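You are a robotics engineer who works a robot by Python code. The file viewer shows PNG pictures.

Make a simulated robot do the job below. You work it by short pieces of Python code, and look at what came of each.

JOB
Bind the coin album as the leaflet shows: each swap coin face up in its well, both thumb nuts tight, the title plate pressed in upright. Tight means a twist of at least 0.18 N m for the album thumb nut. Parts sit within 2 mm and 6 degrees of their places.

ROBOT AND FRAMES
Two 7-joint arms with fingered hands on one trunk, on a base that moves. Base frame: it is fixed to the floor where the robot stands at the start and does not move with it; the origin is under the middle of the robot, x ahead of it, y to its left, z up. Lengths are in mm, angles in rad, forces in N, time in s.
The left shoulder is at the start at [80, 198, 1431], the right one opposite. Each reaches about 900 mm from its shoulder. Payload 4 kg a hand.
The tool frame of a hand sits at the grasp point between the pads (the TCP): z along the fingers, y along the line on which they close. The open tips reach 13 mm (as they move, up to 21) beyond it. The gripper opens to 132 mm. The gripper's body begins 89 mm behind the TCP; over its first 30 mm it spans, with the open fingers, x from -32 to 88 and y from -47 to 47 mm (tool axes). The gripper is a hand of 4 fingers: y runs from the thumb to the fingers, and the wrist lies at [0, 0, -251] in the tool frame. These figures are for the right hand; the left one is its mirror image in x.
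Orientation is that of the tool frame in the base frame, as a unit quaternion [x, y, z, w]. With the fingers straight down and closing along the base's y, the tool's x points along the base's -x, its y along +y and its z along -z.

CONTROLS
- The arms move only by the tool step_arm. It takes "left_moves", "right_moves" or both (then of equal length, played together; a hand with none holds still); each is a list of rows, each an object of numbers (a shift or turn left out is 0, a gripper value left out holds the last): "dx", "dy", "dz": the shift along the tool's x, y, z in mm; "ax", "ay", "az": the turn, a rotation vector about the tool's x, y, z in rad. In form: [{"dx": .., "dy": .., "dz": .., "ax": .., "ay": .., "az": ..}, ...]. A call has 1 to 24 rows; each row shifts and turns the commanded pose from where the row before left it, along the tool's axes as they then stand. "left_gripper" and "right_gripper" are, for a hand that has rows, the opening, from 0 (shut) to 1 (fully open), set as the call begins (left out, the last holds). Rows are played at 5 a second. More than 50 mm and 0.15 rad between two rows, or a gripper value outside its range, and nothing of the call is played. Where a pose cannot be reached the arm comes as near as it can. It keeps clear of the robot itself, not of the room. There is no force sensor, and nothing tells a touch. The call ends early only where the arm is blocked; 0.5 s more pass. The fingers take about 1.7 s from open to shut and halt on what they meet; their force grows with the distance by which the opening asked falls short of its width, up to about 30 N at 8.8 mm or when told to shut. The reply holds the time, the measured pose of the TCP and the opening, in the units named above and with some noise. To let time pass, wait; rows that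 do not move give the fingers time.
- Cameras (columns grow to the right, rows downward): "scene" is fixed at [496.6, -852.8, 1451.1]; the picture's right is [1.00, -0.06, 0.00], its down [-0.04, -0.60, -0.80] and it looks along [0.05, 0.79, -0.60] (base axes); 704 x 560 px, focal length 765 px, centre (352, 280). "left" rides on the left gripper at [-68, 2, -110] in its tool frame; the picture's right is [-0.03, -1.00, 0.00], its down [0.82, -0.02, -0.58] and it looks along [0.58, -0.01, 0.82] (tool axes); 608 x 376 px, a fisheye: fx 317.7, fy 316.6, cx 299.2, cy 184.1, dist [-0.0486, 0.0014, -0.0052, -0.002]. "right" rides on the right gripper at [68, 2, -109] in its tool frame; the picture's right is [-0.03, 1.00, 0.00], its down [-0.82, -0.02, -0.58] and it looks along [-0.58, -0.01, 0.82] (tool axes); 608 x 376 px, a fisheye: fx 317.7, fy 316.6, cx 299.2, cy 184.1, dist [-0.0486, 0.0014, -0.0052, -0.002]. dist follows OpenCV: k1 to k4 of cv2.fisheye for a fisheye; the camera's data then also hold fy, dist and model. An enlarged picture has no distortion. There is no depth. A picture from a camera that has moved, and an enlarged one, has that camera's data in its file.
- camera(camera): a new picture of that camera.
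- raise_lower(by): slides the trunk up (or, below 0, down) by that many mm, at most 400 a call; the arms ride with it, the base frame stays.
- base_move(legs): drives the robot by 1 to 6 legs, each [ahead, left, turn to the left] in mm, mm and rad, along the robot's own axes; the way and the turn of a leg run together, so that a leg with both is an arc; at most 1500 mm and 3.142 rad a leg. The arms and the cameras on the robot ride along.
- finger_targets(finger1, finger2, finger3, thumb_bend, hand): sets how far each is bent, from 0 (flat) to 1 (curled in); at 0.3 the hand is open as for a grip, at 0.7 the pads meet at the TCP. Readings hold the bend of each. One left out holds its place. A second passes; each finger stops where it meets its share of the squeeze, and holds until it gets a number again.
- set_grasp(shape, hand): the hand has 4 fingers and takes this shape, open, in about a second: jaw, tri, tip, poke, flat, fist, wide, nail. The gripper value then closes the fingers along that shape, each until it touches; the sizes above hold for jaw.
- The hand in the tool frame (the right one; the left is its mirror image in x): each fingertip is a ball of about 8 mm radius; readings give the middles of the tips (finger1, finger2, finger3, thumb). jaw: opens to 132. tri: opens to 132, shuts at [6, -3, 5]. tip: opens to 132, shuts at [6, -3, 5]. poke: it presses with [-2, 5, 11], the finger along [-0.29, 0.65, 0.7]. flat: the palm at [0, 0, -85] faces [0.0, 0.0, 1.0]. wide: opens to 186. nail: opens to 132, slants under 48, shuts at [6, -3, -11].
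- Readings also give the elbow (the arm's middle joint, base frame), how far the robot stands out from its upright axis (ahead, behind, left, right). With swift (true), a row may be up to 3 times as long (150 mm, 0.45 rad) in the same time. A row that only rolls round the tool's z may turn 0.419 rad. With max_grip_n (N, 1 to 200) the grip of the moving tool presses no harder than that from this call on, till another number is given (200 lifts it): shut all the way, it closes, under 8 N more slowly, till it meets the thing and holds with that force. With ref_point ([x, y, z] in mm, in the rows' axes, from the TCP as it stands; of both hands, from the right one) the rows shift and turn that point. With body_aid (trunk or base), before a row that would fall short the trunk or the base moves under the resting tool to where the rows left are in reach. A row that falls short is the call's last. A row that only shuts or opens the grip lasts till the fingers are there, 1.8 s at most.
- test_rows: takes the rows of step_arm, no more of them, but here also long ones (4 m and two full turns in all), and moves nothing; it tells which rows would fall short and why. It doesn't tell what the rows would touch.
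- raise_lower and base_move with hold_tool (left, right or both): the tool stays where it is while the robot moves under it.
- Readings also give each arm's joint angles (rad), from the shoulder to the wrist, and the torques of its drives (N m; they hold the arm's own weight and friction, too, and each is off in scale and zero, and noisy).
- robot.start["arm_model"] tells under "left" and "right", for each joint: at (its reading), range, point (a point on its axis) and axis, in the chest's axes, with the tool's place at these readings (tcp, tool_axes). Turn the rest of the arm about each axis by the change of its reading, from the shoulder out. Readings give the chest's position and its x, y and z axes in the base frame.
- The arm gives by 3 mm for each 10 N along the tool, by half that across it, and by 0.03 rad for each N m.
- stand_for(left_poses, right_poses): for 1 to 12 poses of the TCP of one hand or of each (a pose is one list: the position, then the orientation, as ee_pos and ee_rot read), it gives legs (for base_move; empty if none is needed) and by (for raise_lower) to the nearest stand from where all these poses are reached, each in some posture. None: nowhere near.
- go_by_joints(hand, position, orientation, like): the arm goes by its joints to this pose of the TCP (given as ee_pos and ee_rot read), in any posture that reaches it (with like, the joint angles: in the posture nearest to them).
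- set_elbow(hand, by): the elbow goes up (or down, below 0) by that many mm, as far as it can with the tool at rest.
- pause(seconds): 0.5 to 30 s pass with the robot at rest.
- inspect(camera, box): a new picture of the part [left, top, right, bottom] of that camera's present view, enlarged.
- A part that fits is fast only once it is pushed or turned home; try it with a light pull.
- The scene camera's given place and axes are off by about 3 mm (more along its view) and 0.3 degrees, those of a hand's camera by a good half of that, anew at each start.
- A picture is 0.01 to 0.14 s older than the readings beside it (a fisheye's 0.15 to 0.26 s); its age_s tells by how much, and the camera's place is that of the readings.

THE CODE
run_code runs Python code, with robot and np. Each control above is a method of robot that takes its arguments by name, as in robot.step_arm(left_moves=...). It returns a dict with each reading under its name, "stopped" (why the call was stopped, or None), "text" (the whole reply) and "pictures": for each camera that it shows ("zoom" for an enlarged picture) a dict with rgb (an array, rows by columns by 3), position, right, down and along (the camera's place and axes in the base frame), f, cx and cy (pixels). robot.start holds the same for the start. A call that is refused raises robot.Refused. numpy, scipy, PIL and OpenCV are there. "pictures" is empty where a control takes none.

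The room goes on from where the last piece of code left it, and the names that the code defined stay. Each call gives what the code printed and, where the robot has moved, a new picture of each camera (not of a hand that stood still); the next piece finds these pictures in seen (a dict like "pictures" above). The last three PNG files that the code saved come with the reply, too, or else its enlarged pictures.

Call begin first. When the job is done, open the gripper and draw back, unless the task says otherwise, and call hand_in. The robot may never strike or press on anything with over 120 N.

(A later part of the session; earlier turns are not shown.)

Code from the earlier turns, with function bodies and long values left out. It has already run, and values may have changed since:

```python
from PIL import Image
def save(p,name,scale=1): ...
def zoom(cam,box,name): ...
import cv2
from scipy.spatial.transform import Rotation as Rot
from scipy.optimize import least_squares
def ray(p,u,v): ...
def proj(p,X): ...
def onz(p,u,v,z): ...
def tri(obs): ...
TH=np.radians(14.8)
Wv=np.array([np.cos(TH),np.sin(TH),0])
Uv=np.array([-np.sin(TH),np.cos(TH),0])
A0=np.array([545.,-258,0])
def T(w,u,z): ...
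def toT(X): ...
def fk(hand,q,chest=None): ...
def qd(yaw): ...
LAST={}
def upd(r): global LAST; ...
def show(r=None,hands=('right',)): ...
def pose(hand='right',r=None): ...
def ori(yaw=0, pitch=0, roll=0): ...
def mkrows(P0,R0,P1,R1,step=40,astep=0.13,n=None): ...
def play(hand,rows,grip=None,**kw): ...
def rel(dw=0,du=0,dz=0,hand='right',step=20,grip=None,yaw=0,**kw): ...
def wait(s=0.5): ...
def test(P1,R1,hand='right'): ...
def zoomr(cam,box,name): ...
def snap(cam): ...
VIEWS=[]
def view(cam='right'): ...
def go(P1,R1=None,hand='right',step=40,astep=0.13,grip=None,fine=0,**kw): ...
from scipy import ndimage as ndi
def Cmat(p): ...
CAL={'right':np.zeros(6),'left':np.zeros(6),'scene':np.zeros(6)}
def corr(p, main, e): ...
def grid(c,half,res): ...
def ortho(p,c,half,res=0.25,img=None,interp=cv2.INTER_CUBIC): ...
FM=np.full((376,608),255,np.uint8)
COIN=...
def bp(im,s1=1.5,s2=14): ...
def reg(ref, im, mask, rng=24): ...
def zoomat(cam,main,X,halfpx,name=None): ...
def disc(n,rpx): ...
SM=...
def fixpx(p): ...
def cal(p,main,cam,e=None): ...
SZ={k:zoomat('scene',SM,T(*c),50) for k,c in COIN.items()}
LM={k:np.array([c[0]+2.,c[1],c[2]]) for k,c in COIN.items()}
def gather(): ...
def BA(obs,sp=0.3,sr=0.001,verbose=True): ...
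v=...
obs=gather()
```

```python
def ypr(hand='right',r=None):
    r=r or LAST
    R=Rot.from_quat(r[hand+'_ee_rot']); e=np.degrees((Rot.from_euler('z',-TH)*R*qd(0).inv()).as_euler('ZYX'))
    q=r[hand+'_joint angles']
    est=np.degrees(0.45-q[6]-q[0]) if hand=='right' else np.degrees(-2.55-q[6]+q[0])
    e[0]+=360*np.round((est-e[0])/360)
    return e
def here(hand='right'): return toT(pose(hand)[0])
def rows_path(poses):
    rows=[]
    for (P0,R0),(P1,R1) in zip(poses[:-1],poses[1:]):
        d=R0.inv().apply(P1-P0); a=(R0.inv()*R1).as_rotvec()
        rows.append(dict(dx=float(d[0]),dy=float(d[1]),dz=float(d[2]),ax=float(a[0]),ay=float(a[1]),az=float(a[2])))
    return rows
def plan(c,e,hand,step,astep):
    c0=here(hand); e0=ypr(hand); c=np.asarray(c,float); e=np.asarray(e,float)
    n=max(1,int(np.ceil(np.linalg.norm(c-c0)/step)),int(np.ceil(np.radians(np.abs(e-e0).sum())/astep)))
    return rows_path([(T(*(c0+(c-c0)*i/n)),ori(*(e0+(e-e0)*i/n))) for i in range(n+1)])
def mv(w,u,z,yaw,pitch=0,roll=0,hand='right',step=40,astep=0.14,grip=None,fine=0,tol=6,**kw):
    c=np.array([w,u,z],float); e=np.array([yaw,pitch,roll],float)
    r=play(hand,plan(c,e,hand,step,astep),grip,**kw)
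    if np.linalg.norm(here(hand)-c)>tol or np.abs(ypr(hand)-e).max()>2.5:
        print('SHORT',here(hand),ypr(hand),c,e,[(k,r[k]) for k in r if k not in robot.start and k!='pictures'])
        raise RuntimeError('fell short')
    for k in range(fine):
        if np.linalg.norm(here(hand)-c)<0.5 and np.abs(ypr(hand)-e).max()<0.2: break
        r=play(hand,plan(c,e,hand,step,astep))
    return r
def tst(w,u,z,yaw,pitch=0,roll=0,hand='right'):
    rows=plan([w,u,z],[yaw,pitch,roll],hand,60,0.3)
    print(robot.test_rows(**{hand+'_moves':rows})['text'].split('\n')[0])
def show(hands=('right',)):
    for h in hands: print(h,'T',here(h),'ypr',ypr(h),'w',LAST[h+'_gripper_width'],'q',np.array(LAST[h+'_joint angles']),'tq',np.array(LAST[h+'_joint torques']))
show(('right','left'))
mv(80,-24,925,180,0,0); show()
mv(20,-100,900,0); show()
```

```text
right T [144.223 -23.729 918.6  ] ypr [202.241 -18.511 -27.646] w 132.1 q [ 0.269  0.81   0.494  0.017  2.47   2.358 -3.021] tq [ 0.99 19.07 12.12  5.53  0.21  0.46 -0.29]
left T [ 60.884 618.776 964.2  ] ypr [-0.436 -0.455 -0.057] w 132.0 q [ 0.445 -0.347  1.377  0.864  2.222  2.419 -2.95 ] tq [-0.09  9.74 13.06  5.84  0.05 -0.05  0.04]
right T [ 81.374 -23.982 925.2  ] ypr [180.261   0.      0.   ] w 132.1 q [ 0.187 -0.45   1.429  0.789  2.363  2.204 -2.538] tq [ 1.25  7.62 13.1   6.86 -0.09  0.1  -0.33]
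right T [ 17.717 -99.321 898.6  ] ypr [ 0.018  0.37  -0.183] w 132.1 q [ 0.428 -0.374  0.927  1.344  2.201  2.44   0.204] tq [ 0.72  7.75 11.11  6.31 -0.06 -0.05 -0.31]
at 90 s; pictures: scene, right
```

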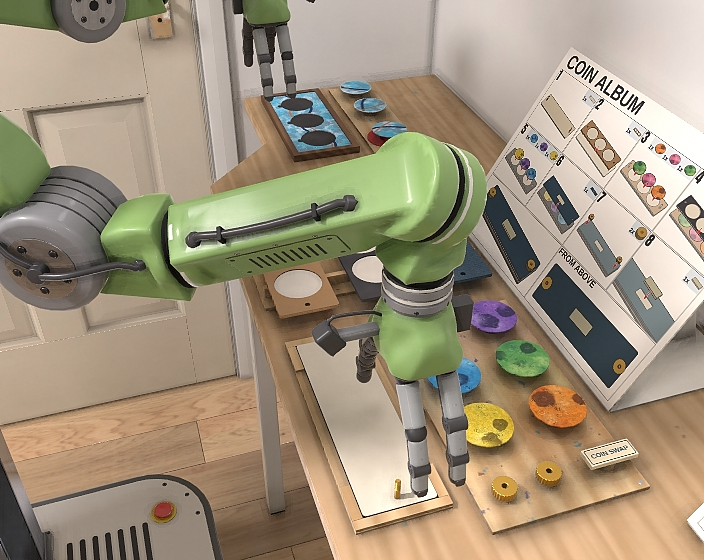

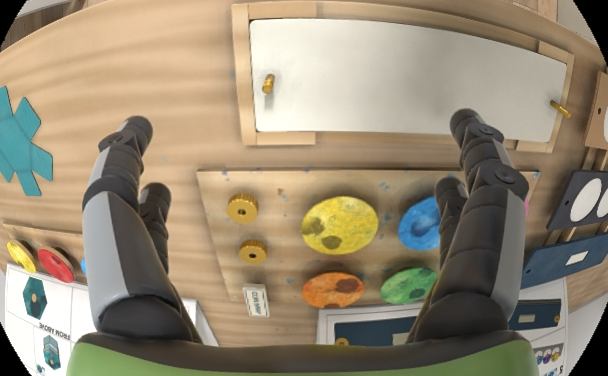

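```python
POST={'R':np.array([2.,-117.5]),'L':np.array([2.,117.5])}
PZ=[]
def postview(which):
    v=view()
    for k in which:
        X=T(*POST[k],822); uv=proj(v['main'],X)
        if 15<uv[0]<593 and 15<uv[1]<340 and FM[int(uv[1]),int(uv[0])]:
            PZ.append((k,len(VIEWS)-1,zoomat('right',v['main'],X,40)))
postview('RL')
mv(50,-70,890,-45); postview('RL')
mv(40,-90,890,60); postview('RL')
mv(30,0,900,90); postview('RL')
mv(45,90,890,45); postview('RL')
mv(30,100,890,0); postview('RL')
mv(40,110,890,-60); postview('RL')
mv(30,0,900,-90); postview('RL')
mv(0,250,1000,0); wait()
for k in 'RL': PZ.append((k,-1,zoomat('scene',SM,T(*POST[k],822),45)))
obs=gather(); dv=BA(obs,sp=0.4,sr=0.0015,verbose=False)
def calz(i,z): return cal(z,SM,'scene') if i<0 else cal(z,VIEWS[i]['main'],'right',CAL['right']+dv[i])
W=Image.new('RGB',(6*301,3*301))
for j,(k,i,z) in enumerate(PZ):
    o=ortho(calz(i,z),[*POST[k],809],30,0.2).copy(); cv2.putText(o,'%s %d'%(k,i),(5,20),0,0.7,(255,0,0),2); cv2.drawMarker(o,(150,150),(255,0,0),0,10)
    W.paste(Image.fromarray(o),((j%6)*301,(j//6)*301))
W.save('a.png'); save(PZ[-2][2],'b.png'); save(PZ[0][2],'c.png')
```

```text
at 110 s; pictures: scene, right, a.png, b.png, c.png
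```

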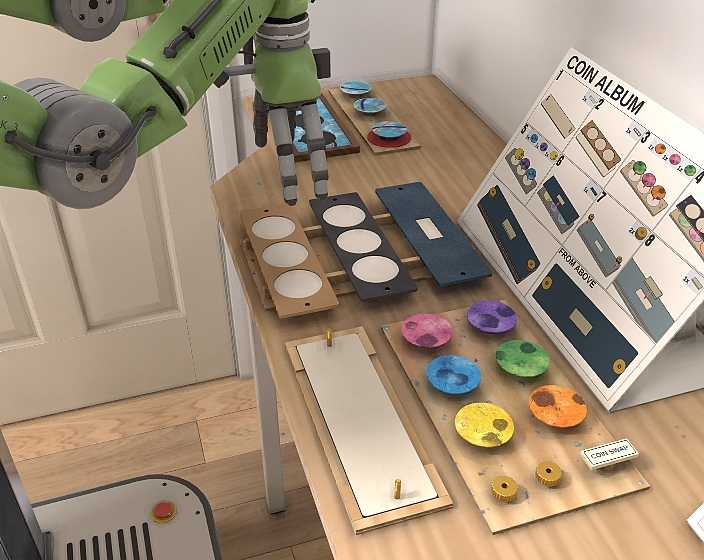

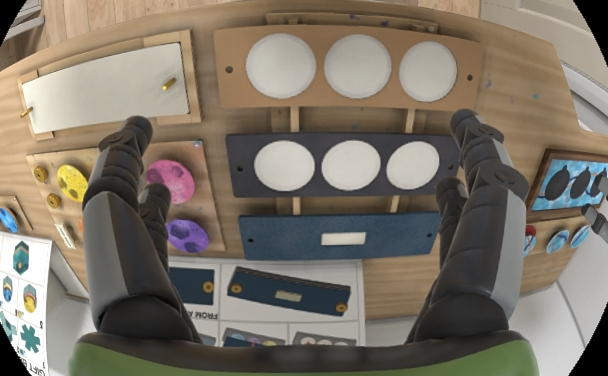

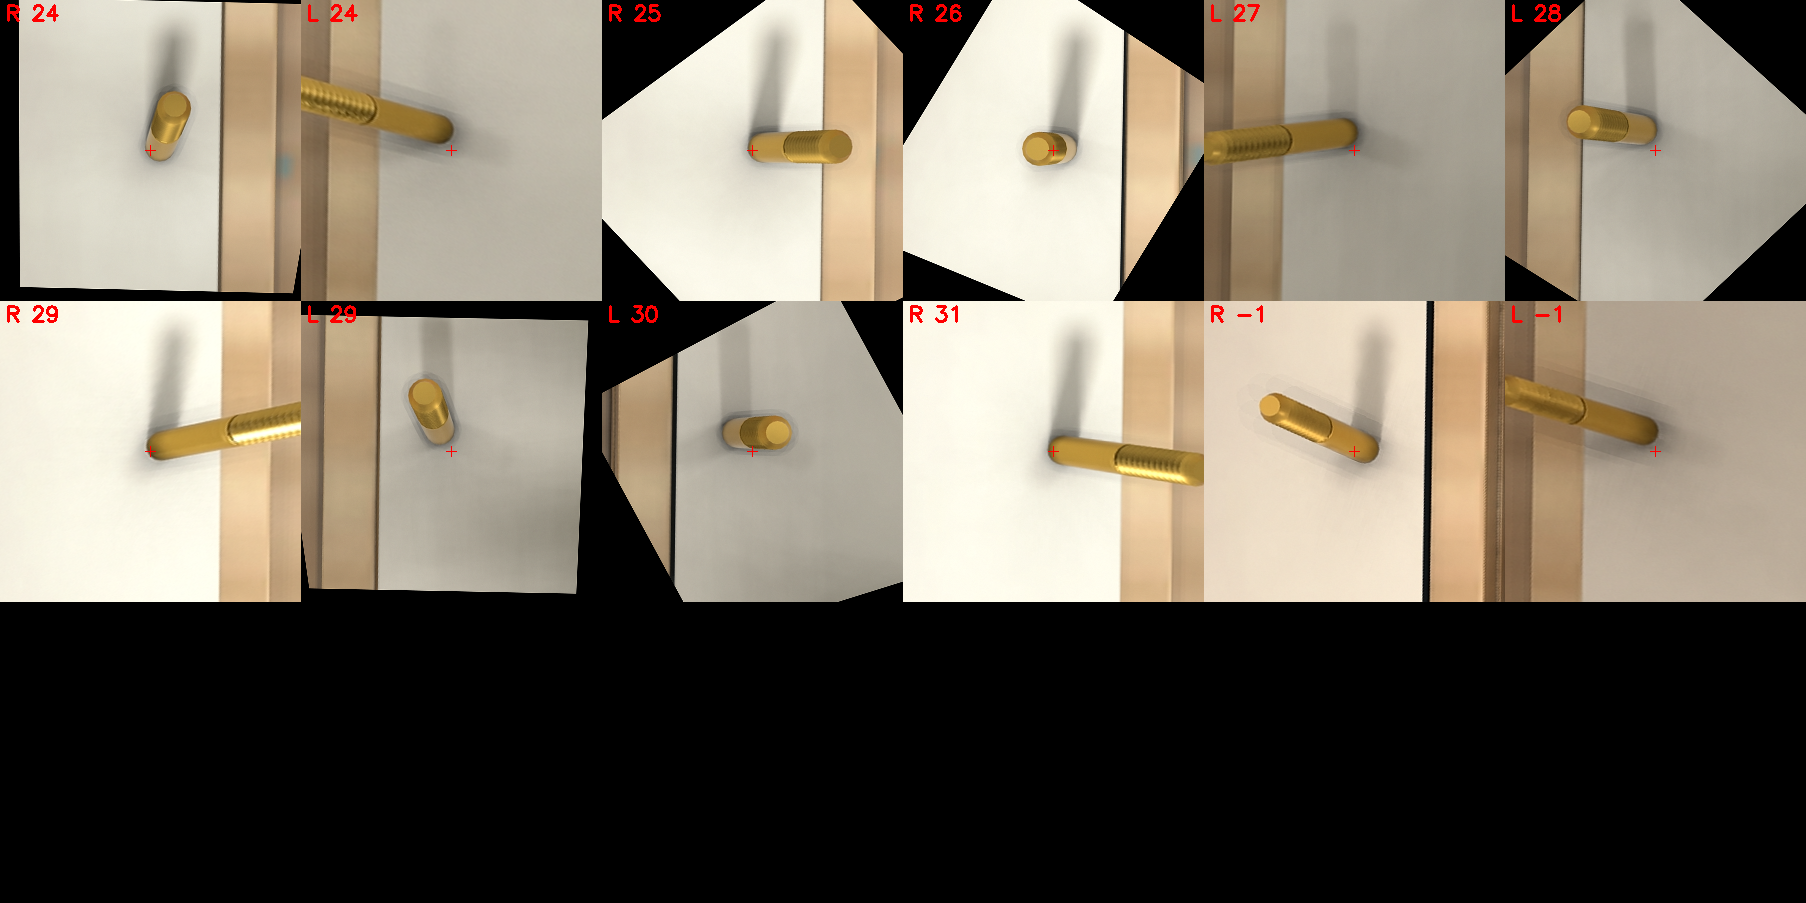

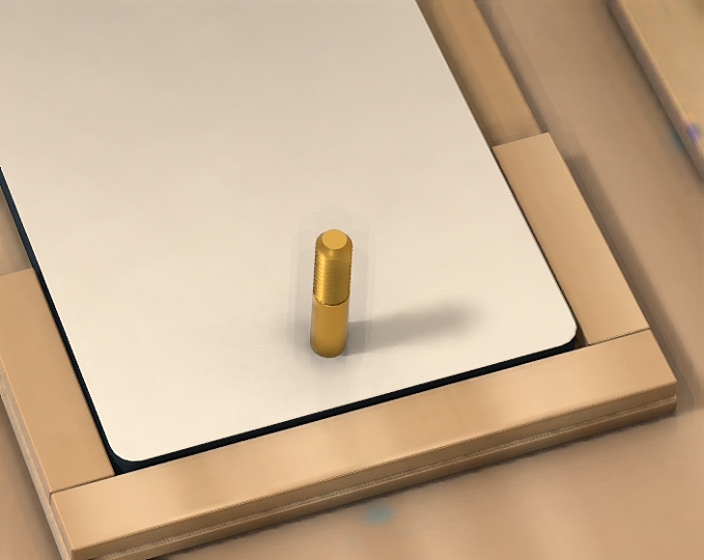

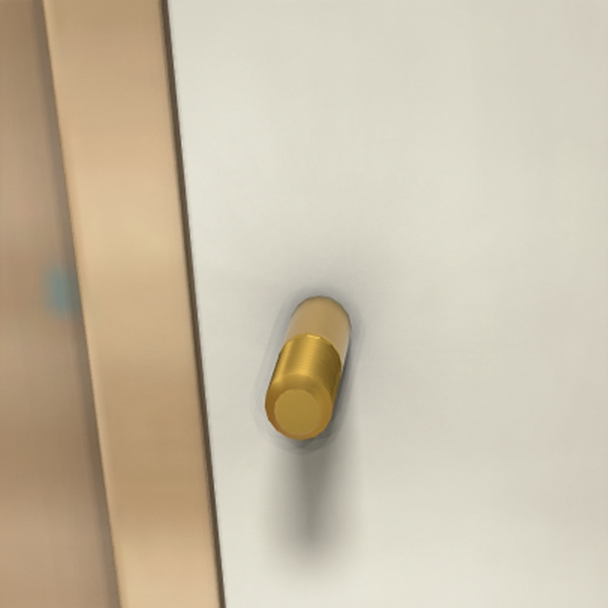

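```python
def opx(c,half,res,px,py):
    hw,hu=(half,half) if np.isscalar(half) else half
    return np.array([c[0]+hw-py*res,c[1]+hu-px*res,c[2]])
tops={('R',24):(174,103),('R',25):(234,147),('R',26):(137,149),('R',-1):(66,104),('L',28):(75,121),('L',29):(124,90),('L',30):(175,131)}
for kk in 'RL':
    ob=[]
    for k,i,z in PZ:
        if k==kk and (k,i) in tops:
            p=calz(i,z); ob.append((p,*proj(p,T(*opx([*POST[k],809],30,0.2,*tops[(k,i)])))))
    X,e=tri(ob); print(kk,toT(X),e)
v=view(); m=v['main']
zp=zoomat('right',m,T(0,290,835),150)
zs=zoomat('scene',SM,T(50,290,835),85)
o1=ortho(cal(zp,m,'right'),[50,295,835],(110,150),0.3); o2=ortho(cal(zs,SM,'scene'),[50,295,835],(110,150),0.3)
Image.fromarray(np.vstack([o1,o2])).save('a.png')
```

```text
R [   2.672 -119.374  834.891] [0.56, 0.32, 0.53, 0.08]
L [  6.188 120.092 834.721] [0.1, 0.7, 0.61]
at 111 s; pictures: scene, a.png
```

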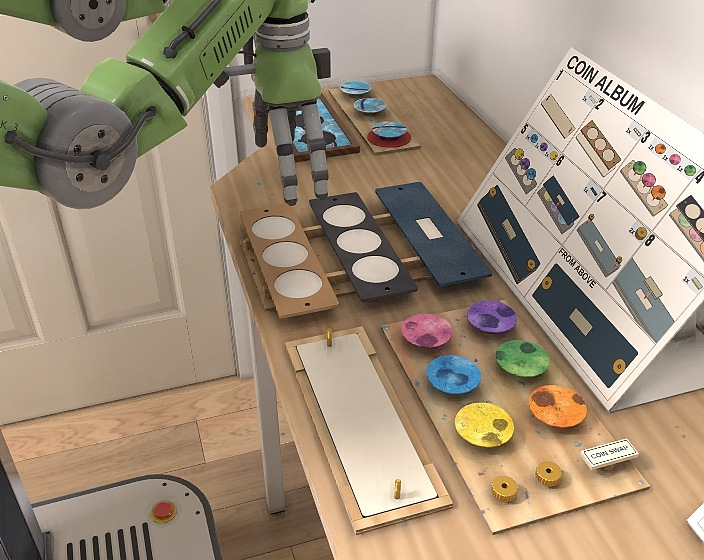

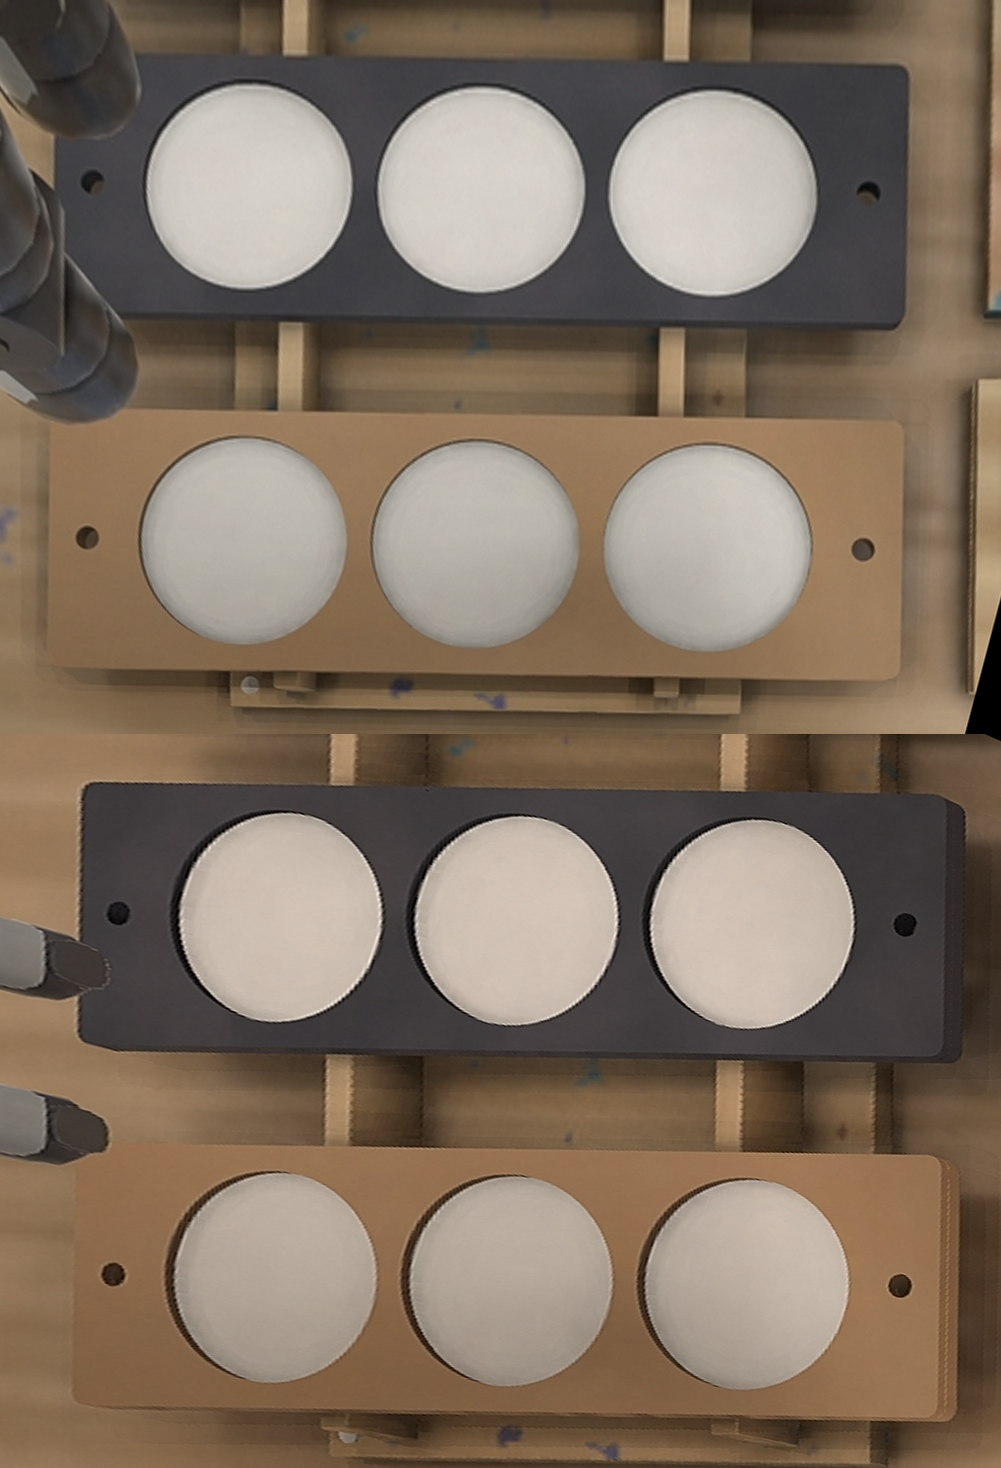

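```python
def circle(p,c,r0,dr=2.5,sign=0,angs=None,feat=None,res=0.1,n=90,fixr=None,it=2,ret=False):
    # edge points of a level circle at height c[2]; sign +1: feature rises outward
    c=np.array(c,float); r=r0
    img=p['rgb'].astype(np.float32)
    g=feat(img) if feat else np.log(img.mean(-1)+15)
    g=g.astype(np.float32)
    a=np.linspace(0,2*np.pi,n,endpoint=False) if angs is None else np.radians(angs)
    for k in range(it):
        rs=np.arange(r-dr,r+dr+1e-6,res)
        X=T(*c)+(np.cos(a)[:,None]*rs)[...,None]*Wv+(np.sin(a)[:,None]*rs)[...,None]*Uv
        uv=proj(p,X).astype(np.float32)
        s=cv2.remap(g,uv[...,0],uv[...,1],cv2.INTER_CUBIC,borderMode=cv2.BORDER_REPLICATE)
        d=ndi.gaussian_filter1d(s,0.2/res,axis=1,order=1,mode='nearest')
        d=np.abs(d) if sign==0 else d*sign
        j=d.argmax(1); re=rs[j]; ok=(j>0)&(j<len(rs)-1)&(d.max(1)>0.2*np.median(d.max(1)))
        pts=np.c_[c[0]+re*np.cos(a),c[1]+re*np.sin(a)][ok]
        f=lambda x: np.hypot(pts[:,0]-x[0],pts[:,1]-x[1])-(fixr or x[2])
        sol=least_squares(f,[c[0],c[1],r],loss='cauchy',f_scale=0.15)
        c[:2]=sol.x[:2]; r=fixr or sol.x[2]; dr=min(dr,1.2)
    out=np.array([c[0],c[1],c[2],r,np.median(np.abs(f(sol.x)))])
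    return (out,pts) if ret else out
pr=cal(zp,m,'right'); ps=cal(zs,SM,'scene')
for nm,(a,b),(c_,d_) in [('tanL',(87,537),(113,540)),('tanR',(863,549),(900,552)),('darkL',(92,182),(118,179)),('darkR',(868,193),(905,191))]:
    X1=opx([50,295,835],(110,150),0.3,a,b); X2=opx([50,295,835],(110,150),0.3,c_,d_)
    c1=circle(pr,X1,3.4,1.5,+1); c2=circle(ps,X2,3.4,1.5,+1)
    X,e=tri([(pr,*proj(pr,T(*c1[:3]))),(ps,*proj(ps,T(*c2[:3])))]); print(nm,toT(X),e,c1[3:],c2[3:])
for nm,w in (('tan',-5.5),('dark',104)):
  for u in (368,297,225):
    print(nm,circle(pr,[w,u,827],32,3,-1))
sat=lambda im: (im.max(-1)-im.min(-1))/(im.max(-1)+10)
for k in LM:
    for i in (0,4):
        p=cal(VIEWS[i]['main'],VIEWS[i]['main'],'right',CAL['right']+dv[i])
        print(k,circle(p,[LM[k][0]-2,LM[k][1],823.2],31,4,-1,feat=sat))
Image.new('RGB',(8,8)).save('a.png')
```

```text
tanL [  0.655 423.743 827.066] [0.15, 0.15] [3.376 0.006] [3.465 0.081]
tanR [ -2.94  184.44  827.251] [0.07, 0.07] [3.405 0.012] [3.468 0.008]
darkL [110.308 421.944 827.317] [0.17, 0.17] [3.38  0.019] [3.436 0.088]
darkR [106.694 182.773 827.335] [0.07, 0.07] [3.469 0.085] [3.46  0.005]
tan [ -4.654 367.85  827.     32.758   0.518]
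tan [ -4.599 297.906 827.     32.663   0.514]
tan [ -5.968 225.778 827.     33.514   0.461]
dark [104.74  369.023 827.     33.032   0.486]
dark [104.694 298.287 827.     34.039   0.401]
dark [105.497 227.415 827.     32.801   0.454]
yellow [123.121 -69.82  823.2    32.572   0.217]
yellow [123.182 -69.883 823.2    32.324   0.156]
orange [212.234 -70.966 823.2    32.4     0.27 ]
orange [212.571 -71.261 823.2    32.227   0.207]
blue [124.046  11.537 823.2    31.649   0.102]
blue [124.305  11.393 823.2    31.563   0.091]
green [214.212  10.053 823.2    31.227   0.404]
green [214.358  10.175 823.2    31.132   0.214]
pink [125.255  93.043 823.2    31.321   0.231]
pink [125.464  93.458 823.2    30.689   0.208]
purple [214.468  91.664 823.2    31.436   0.228]
purple [214.232  91.731 823.2    31.698   0.261]
at 111 s; pictures: a.png
```

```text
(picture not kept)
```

```python
POST={'R':np.array([2.7,-119.35]),'L':np.array([6.05,119.95])}
AC=(POST['R']+POST['L'])/2; AYAW=-np.degrees(np.arctan2(*(POST['L']-POST['R']))); print(AC,AYAW)
PAGE={'tan':np.array([-1.15,304.1]),'dark':np.array([108.5,302.35])}
mv(*PAGE['tan'],900,90-0.85,grip=94/132); 
mv(*PAGE['tan'],860,90-0.85,fine=2); show(); print(LAST['right_fingertips'])
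wait(); m=snap('right')
z=zoomat('scene',SM,T(*PAGE['tan'],850),60,'a.png')
```

```text
[4.375 0.3  ] -0.8020406360380561
right T [ -0.2   303.417 859.7  ] ypr [89.42  -0.141 -0.181] w 92.1 q [-0.691 -0.236  0.871  1.079  2.416  2.117 -0.023] tq [ 1.06  9.22 11.53  6.48  0.01 -0.13 -0.32]
[[17.8, 54.9, 5.4], [-17.5, 54.4, 5.5], [-17.7, -54.1, 5.0], [17.5, -54.6, 5.2]]
at 116 s; pictures: scene, right, a.png
```

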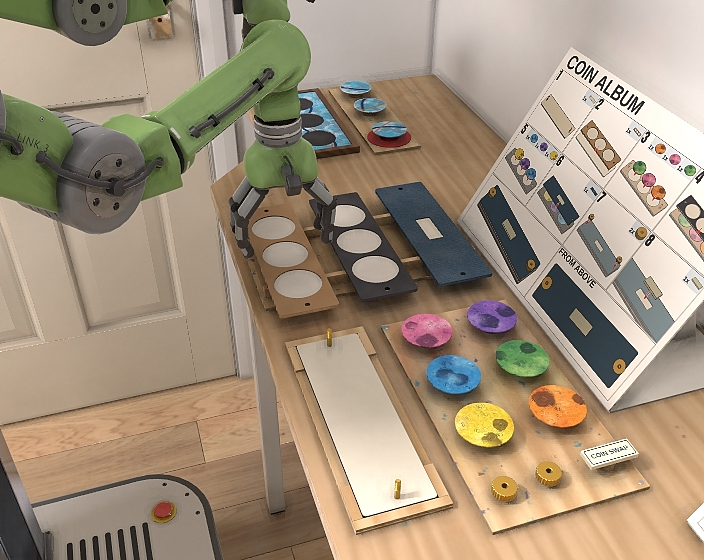

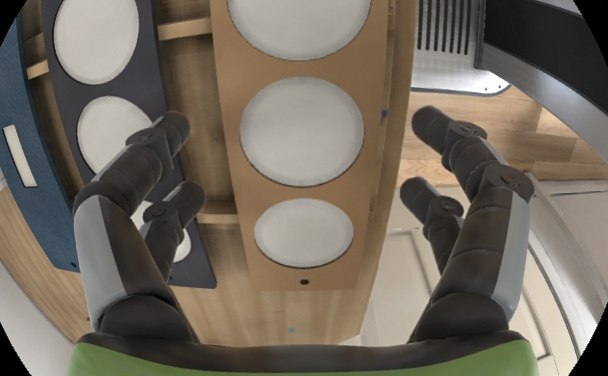

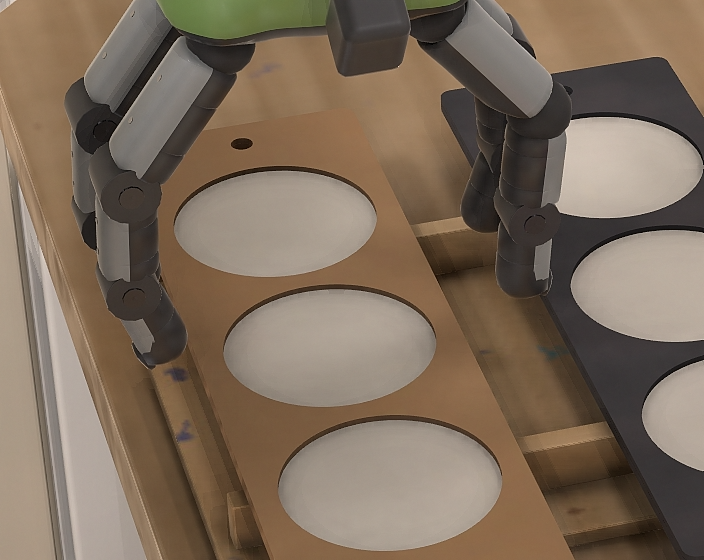

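```python
mv(*PAGE['tan'],830.3,90-0.85,step=10,fine=2); show()
save(snap('right'),'b.png')
def grip(g,n=None,hand='right',rows=1):
    kw={} if n is None else dict(max_grip_n=n)
    return play(hand,[dict(dx=0)]*rows,g,**kw)
r=grip(0,15); wait(0.5); show(); print(LAST['right_fingertips'])
z=zoomat('scene',SM,T(*PAGE['tan'],830),60,'a.png')
```

```text
right T [  0.574 303.213 829.5  ] ypr [89.33  0.07  0.09] w 92.1 q [-0.688 -0.195  0.789  1.066  2.461  2.039  0.017] tq [ 0.7   8.42 11.84  6.85 -0.16  0.04 -0.25]
right T [  0.141 303.534 829.9  ] ypr [89.33  0.07  0.09] w 74.4 q [-0.689 -0.195  0.789  1.068  2.459  2.04   0.019] tq [ 0.96  8.98 11.83  6.82 -0.08 -0.04 -0.32]
[[18.1, 43.5, 5.5], [-18.1, 44.0, 5.2], [-18.6, -46.3, 4.5], [17.6, -45.9, 4.9]]
at 121 s; pictures: scene, right, b.png, a.png
```

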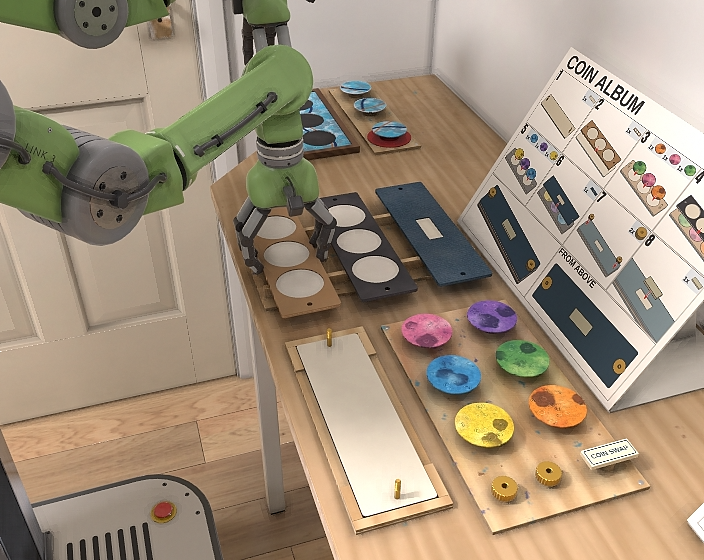

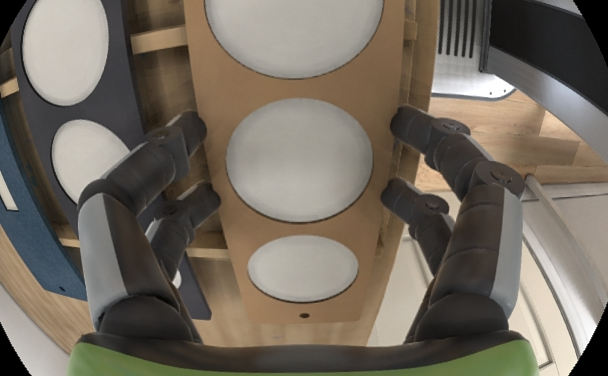

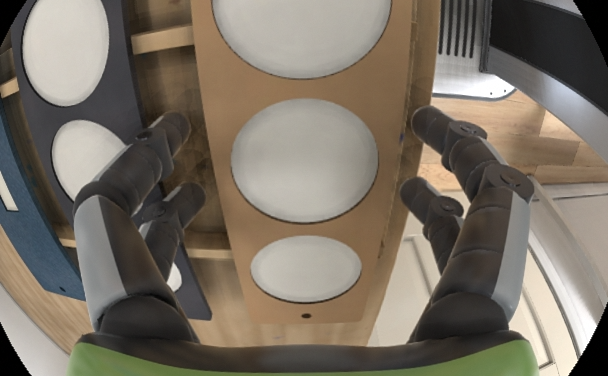

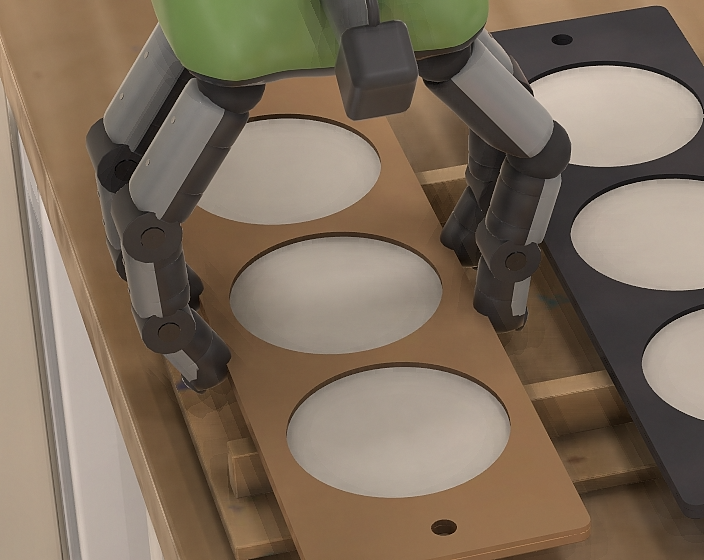

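```python
rel(dz=8,step=4); rel(dz=32,step=10); show()
mv(AC[0],AC[1],870,90+AYAW,step=25); 
mv(AC[0],AC[1],852,90+AYAW,step=10); wait(0.5); show(); print(LAST['right_fingertips'])
m=snap('right')
z1=zoomat('scene',SM,T(*POST['R'],840),45,'a.png')
z2=zoomat('right',m,T(*POST['L'],850),40,'b.png')
z3=zoomat('scene',SM,T(*POST['L'],840),45,'c.png')
```

```text
right T [  0.665 302.775 871.4  ] ypr [89.259 -0.161 -0.02 ] w 74.4 q [-0.688 -0.236  0.89   1.124  2.351  2.224 -0.089] tq [ 1.15  9.5  12.28  6.35 -0.09  0.04 -0.28]
right T [  4.652  -0.402 851.3  ] ypr [89.098  0.     0.   ] w 74.7 q [ 0.155 -0.593  1.011  1.309  2.402  2.138 -0.876] tq [ 0.89  4.9  11.    6.61 -0.09 -0.03 -0.31]
[[18.1, 43.5, 5.5], [-18.1, 44.0, 5.2], [-18.6, -46.3, 4.5], [17.6, -45.9, 4.9]]
at 127 s; pictures: scene, right, a.png, b.png, c.png
```

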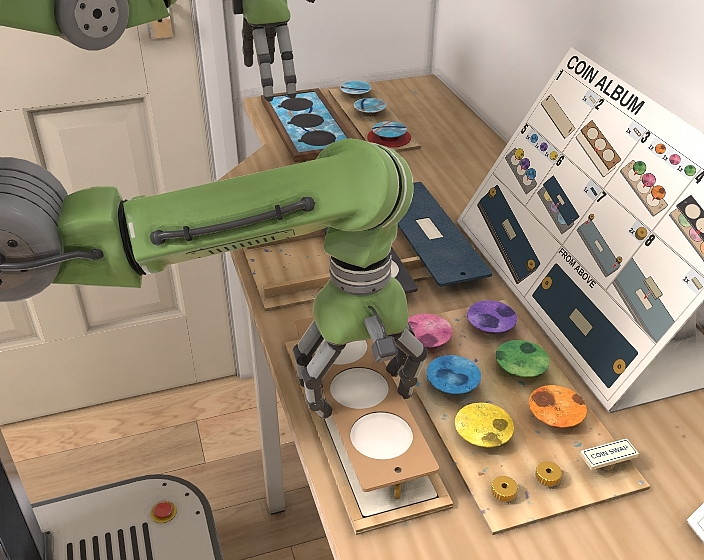

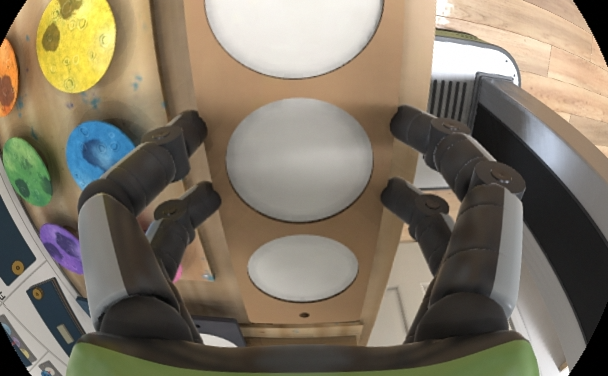

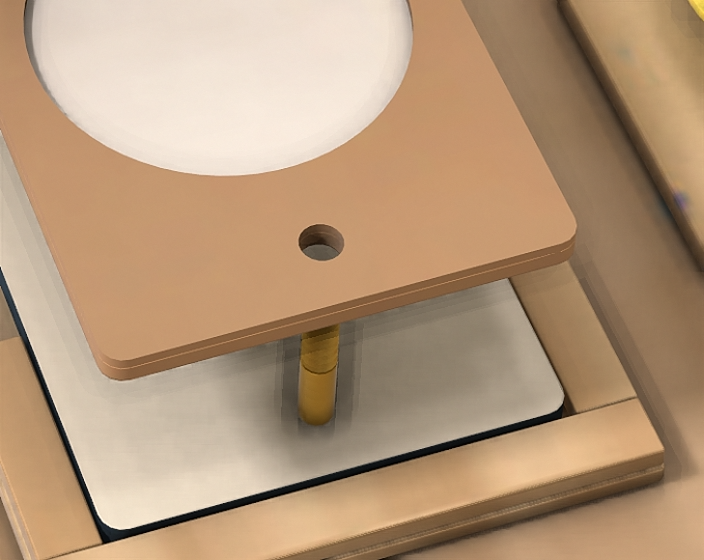

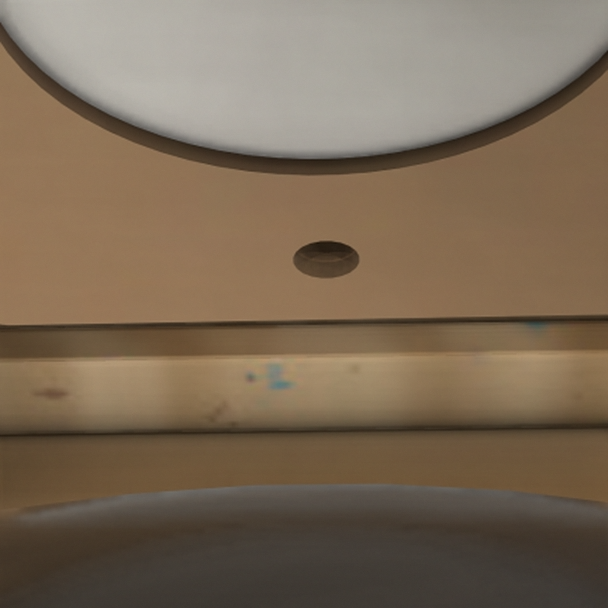

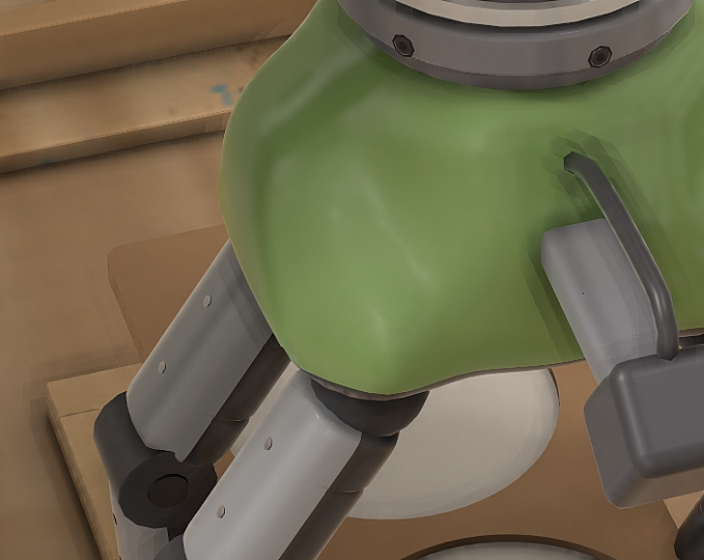

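```python
# object frame: x = away from robot (w), y = left (u), z up; origin on the top face's middle
def objT(x,Xo):  # x = w,u,z,yaw,pitch,roll (deg) -> world
    Xt=Rot.from_euler('ZYX',np.radians(x[3:6])).apply(Xo)+np.asarray(x[:3])
    return A0+Xt[:,:1]*Wv+Xt[:,1:2]*Uv+Xt[:,2:3]*np.array([0,0,1.])
def arc(cx,cy,r,z=0,a0=0,a1=360,n=48):
    a=np.radians(np.linspace(a0,a1,n,endpoint=(a1-a0)<360))
    return np.c_[cx+r*np.cos(a),cy+r*np.sin(a),np.full(n,float(z))],np.c_[np.cos(a),np.sin(a),np.zeros(n)]
def line(p0,p1,n=20):
    p0=np.array(p0,float);p1=np.array(p1,float); t=(p1-p0)/np.linalg.norm(p1-p0)
    return p0+np.linspace(0,1,n)[:,None]*(p1-p0),np.tile([t[1],-t[0],0],(n,1))
def cat(*fs): return np.vstack([f[0] for f in fs]),np.vstack([f[1] for f in fs])
def edges(p,x,F,rng,thr=2.0,sign=0,chan=None):
    Xo,No=F; uv=proj(p,objT(x,Xo)); tg=np.c_[-No[:,1],No[:,0],np.zeros(len(No))]
    t=proj(p,objT(x,Xo+0.1*tg))-uv; t/=np.linalg.norm(t,axis=1)[:,None]; n=np.c_[t[:,1],-t[:,0]]
    o=proj(p,objT(x,Xo+0.1*No))-uv; k=(o*n).sum(1); n*=np.sign(k)[:,None]; ppm=np.abs(k)*10
    H,Wd=p['rgb'].shape[:2]; img=p['rgb'].astype(np.float32)
    if chan is not None: img=chan(img).astype(np.float32)[...,None]
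    out=[]
    for i in range(len(uv)):
        R=max(rng*ppm[i],2.0); s=np.arange(-R-3,R+3.01,0.25); q=(uv[i]+s[:,None]*n[i])
        if q.min()<1 or q[:,0].max()>Wd-2 or q[:,1].max()>H-2: continue
        qq=(q[None]+np.array([-1,0,1])[:,None,None]*t[i]).astype(np.float32)
        pr=cv2.remap(img,qq[...,0],qq[...,1],cv2.INTER_CUBIC).reshape(3,len(s),-1).mean(0)
        d=ndi.gaussian_filter1d(pr,3,axis=0,order=1,mode='nearest')*4
        g=np.linalg.norm(d,axis=1) if sign==0 else sign*d.mean(1)
        g[:12]=0; g[-12:]=0; j=g.argmax()
        if j<=12 or j>=len(s)-13 or g[j]<thr: continue
        dj=(g[j-1]-g[j+1])/(2*(g[j-1]-2*g[j]+g[j+1])-1e-9)
        out.append((i,*(q[j]+dj*0.25*n[i]),*n[i],ppm[i]))
    return np.array(out).reshape(-1,6)
def fit(x0,items,prior=(3,3,3,2,1,1),rngs=(2.0,1.0,0.5),sig=0.12,verbose=True,draw=None,extra=None):
    # items: (picture, features or f(params), options); extra: start values of shape parameters
    x=np.array(list(x0)+list(extra or []),float); x00=x.copy(); prior=np.array(list(prior)+[1.0]*len(extra or []),float)
    FF=lambda F,x: F(x[6:]) if callable(F) else F
    for rng in rngs:
        E=[edges(p,x,FF(F,x),rng,**o) for p,F,o in items]
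        def f(x,split=False):
            rs=[]
            for (p,F,o),e in zip(items,E):
                if len(e)==0: rs.append(np.zeros(0)); continue
                uv=proj(p,objT(x,FF(F,x)[0][e[:,0].astype(int)])); rs.append(((uv-e[:,1:3])*e[:,3:5]).sum(1)/e[:,5])
            return rs if split else np.concatenate([np.concatenate(rs)/sig,(x-x00)/prior])
        s=least_squares(f,x,loss='cauchy',f_scale=1.5 if rng<1.5 else 4); x=s.x
    if verbose: print('fit',x,'n',[len(e) for e in E],'med',[round(float(np.median(np.abs(r))),2) if len(r) else None for r in f(x,True)])
    if draw:
        ims={}
        for (p,F,o),e in zip(items,E):
            im=ims.setdefault(id(p['rgb']),p['rgb'].copy())
            for q in proj(p,objT(x,FF(F,x)[0])): cv2.circle(im,(int(round(q[0]*16)),int(round(q[1]*16))),16,(255,0,0),-1,cv2.LINE_AA,4)
        tile(list(ims.values()),draw)
    return x
def tile(ims,name,cols=3):
    ims=[im['rgb'] if isinstance(im,dict) else im for im in ims]
    h=max(i.shape[0] for i in ims); w=max(i.shape[1] for i in ims); c=min(cols,len(ims)); W=Image.new('RGB',(w*c,h*((len(ims)+c-1)//c)))
    for k,i in enumerate(ims): W.paste(Image.fromarray(i),((k%c)*w,(k//c)*h))
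    W.save(name)
def azim(p,x,cy=0):
    d=toT(p['position'])-np.array([x[0],x[1]+cy,0]); return np.degrees(np.arctan2(d[1],d[0]))-x[3]
def wellF(p,x,cy,r,dep,m=75):
    a=azim(p,x,cy); return cat(arc(0,cy,r,0,a-m,a+m,30),arc(0,cy,r,-dep,a+180-m,a+180+m,30))
# shape of a page, from the dark one on the rack
x0=[108.5,302.35,827.3,-0.86,0,0]; HS=119.65
def shp(p): return lambda s: cat(*[wellF(p,x0,k*s[0],s[1],s[2]) for k in (-1,0,1)])
holes=cat(arc(0,HS,3.45,n=24),arc(0,-HS,3.45,n=24))
xs=fit(x0,[(pr,shp(pr),{}),(ps,shp(ps),{}),(ps,holes,{}),(pr,holes,{}),
   (ps,lambda s: cat(line([s[3],-120,0],[s[3],120,0]),line([-30,s[4],0],[30,s[4],0])),{}),
   (ps,lambda s: cat(line([-s[3],-120,-s[5]],[-s[3],120,-s[5]]),line([-30,-s[4],-s[5]],[30,-s[4],-s[5]])),{}),
   (pr,lambda s: cat(line([s[3],-120,0],[s[3],90,0]),line([-30,-s[4],0],[30,-s[4],0]),line([-s[3],-120,-s[5]],[-s[3],90,-s[5]])),{})],extra=[71.5,32.2,2.3,39.5,131.5,4.6],draw='a.png')
```

```text
fit [108.655 302.42  827.174  -0.877  -0.065  -0.066  71.85   32.225   1.793  40.109 131.662   4.672] n [180, 180, 48, 44, 35, 40, 60] med [0.11, 0.15, 0.16, 0.14, 0.44, 0.11, 0.05]
at 127 s; pictures: a.png
```

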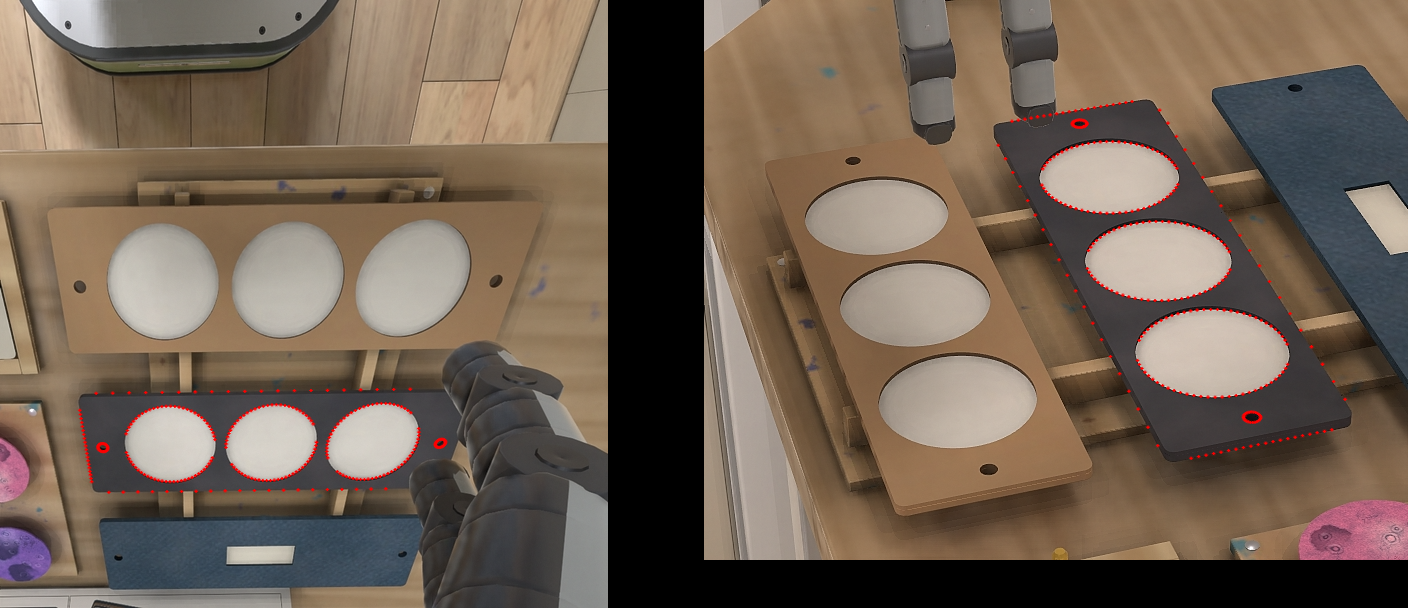

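```python
WP,WR,WD,PW,PL,PT=71.85,32.25,1.9,40.05,131.65,4.7
def holepos(x): return [toT(X) for X in objT(x,np.array([[0,-HS,0],[0,HS,0.]]))]
def pagefit(x0,draw='a.png',wells=True):
    m=snap('right')
    zs1=cal(zoomat('scene',SM,T(x0[0],x0[1]-75,x0[2]),62),SM,'scene')
    zr=cal(zoomat('right',m,T(x0[0],x0[1]+25,x0[2]),125),m,'right')
    it=[(zs1,cat(wellF(zs1,x0,-WP,WR,WD),wellF(zs1,x0,0,WR,WD,50)),{}),(zs1,cat(arc(0,-HS,3.45,n=24),line([-33,-PL,-PT],[33,-PL,-PT]),line([PW,-125,0],[PW,-60,0])),{}),
        (zr,cat(wellF(zr,x0,0,WR,WD),wellF(zr,x0,WP,WR,WD)),{}),(zr,arc(0,HS,3.45,n=24),{})]
    x=fit(x0,it,rngs=(3,1.5,0.6),draw=draw)
    h=holepos(x); print('hole R',h[0],'err',h[0][:2]-POST['R'],' hole L',h[1],'err',h[1][:2]-POST['L'])
    return x
c=here(); x=pagefit([c[0]+1,c[1],c[2]-2.7,-0.9,0,0]); show()
```

```text
fit [  3.799   1.974 847.889  -0.59   -0.294  -0.714] n [77, 63, 95, 24] med [0.3, 0.2, 0.17, 0.11]
hole R [   2.56  -117.66   849.379] err [-0.14  1.69]  hole L [  5.038 121.609 846.398] err [-1.012  1.659]
right T [  4.652  -0.402 851.3  ] ypr [89.098  0.     0.   ] w 74.7 q [ 0.155 -0.593  1.011  1.309  2.402  2.138 -0.876] tq [ 0.89  4.9  11.    6.61 -0.09 -0.03 -0.31]
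at 127 s; pictures: a.png
```

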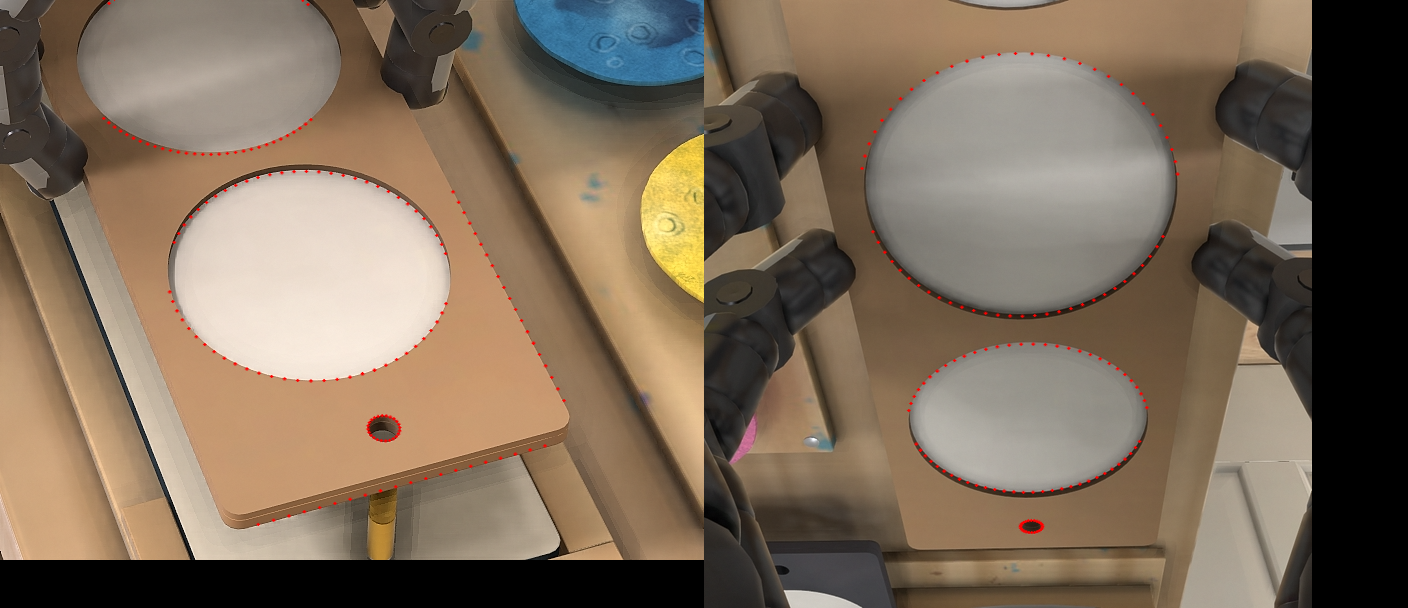

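```python
m=snap('right'); pm=cal(m,m,'right')
for k in ('yellow','green','blue'):
    c=LM[k]; ref=ortho(cal(SZ[k],SM,'scene'),c,40); zz=cal(zoomat('right',m,T(*c),60),m,'right')
    for p in (pm,zz):
        d,s=reg(ref,ortho(p,c,40),disc(ref.shape[0],100),rng=36); print(k,None if d is None else (-d[1]*.25,-d[0]*.25),s)
x0=x.copy()
zs1=cal(zoomat('scene',SM,T(x0[0],x0[1]-75,x0[2]),62),SM,'scene')
zr=cal(zoomat('right',m,T(x0[0],x0[1]+25,x0[2]),125),m,'right')
lin=lambda im: im[...,2]
itS=[(zs1,cat(wellF(zs1,x0,-WP,WR,WD),wellF(zs1,x0,0,WR,WD,50)),dict(chan=lin,sign=-1)),(zs1,cat(arc(0,-HS,3.45,n=24),line([-33,-PL,-PT],[33,-PL,-PT]),line([PW,-125,0],[PW,-60,0])),{})]
itR=[(zr,cat(wellF(zr,x0,0,WR,WD),wellF(zr,x0,WP,WR,WD)),dict(chan=lin,sign=-1)),(zr,arc(0,HS,3.45,n=24),{})]
for it in (itS,itR,itS+itR):
    xx=fit(x0,it,rngs=(3,1.5,0.6)); print(holepos(xx))
tile([ortho(zs1,[3,-90,848.6],(45,50),0.125),ortho(zr,[3,50,848.6],(45,90),0.2)],'a.png',2)
```

```text
yellow (np.float64(-2.3236605376005173), np.float64(0.1020226925611496)) 0.6705988
yellow (np.float64(-2.146734341979027), np.float64(-0.5282303150743246)) 0.9839361
green (np.float64(-3.088172562420368), np.float64(-1.19324304535985)) 0.90963817
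green (np.float64(-2.5431267954409122), np.float64(-1.3730092197656631)) 0.9815184
blue (np.float64(-2.0843207836151123), np.float64(-1.2347525609657168)) 0.38245943
blue (np.float64(-1.8161568343639374), np.float64(-1.2610576301813126)) 0.34053355
fit [  4.519   3.436 847.288  -0.584   0.003   0.093] n [88, 64] med [0.03, 0.1]
[array([   3.299, -116.208,  847.095]), array([  5.74 , 123.079, 847.482])]
fit [  3.558   2.74  845.883  -0.701  -0.148   0.09 ] n [119, 24] med [0.04, 0.08]
[array([   2.095, -116.901,  845.695]), array([  5.021, 122.381, 846.071])]
fit [  3.778   1.928 847.864  -0.587  -0.363  -0.696] n [72, 64, 97, 24] med [0.36, 0.14, 0.2, 0.14]
[array([   2.543, -117.706,  849.317]), array([  5.012, 121.563, 846.411])]
at 127 s; pictures: a.png
```

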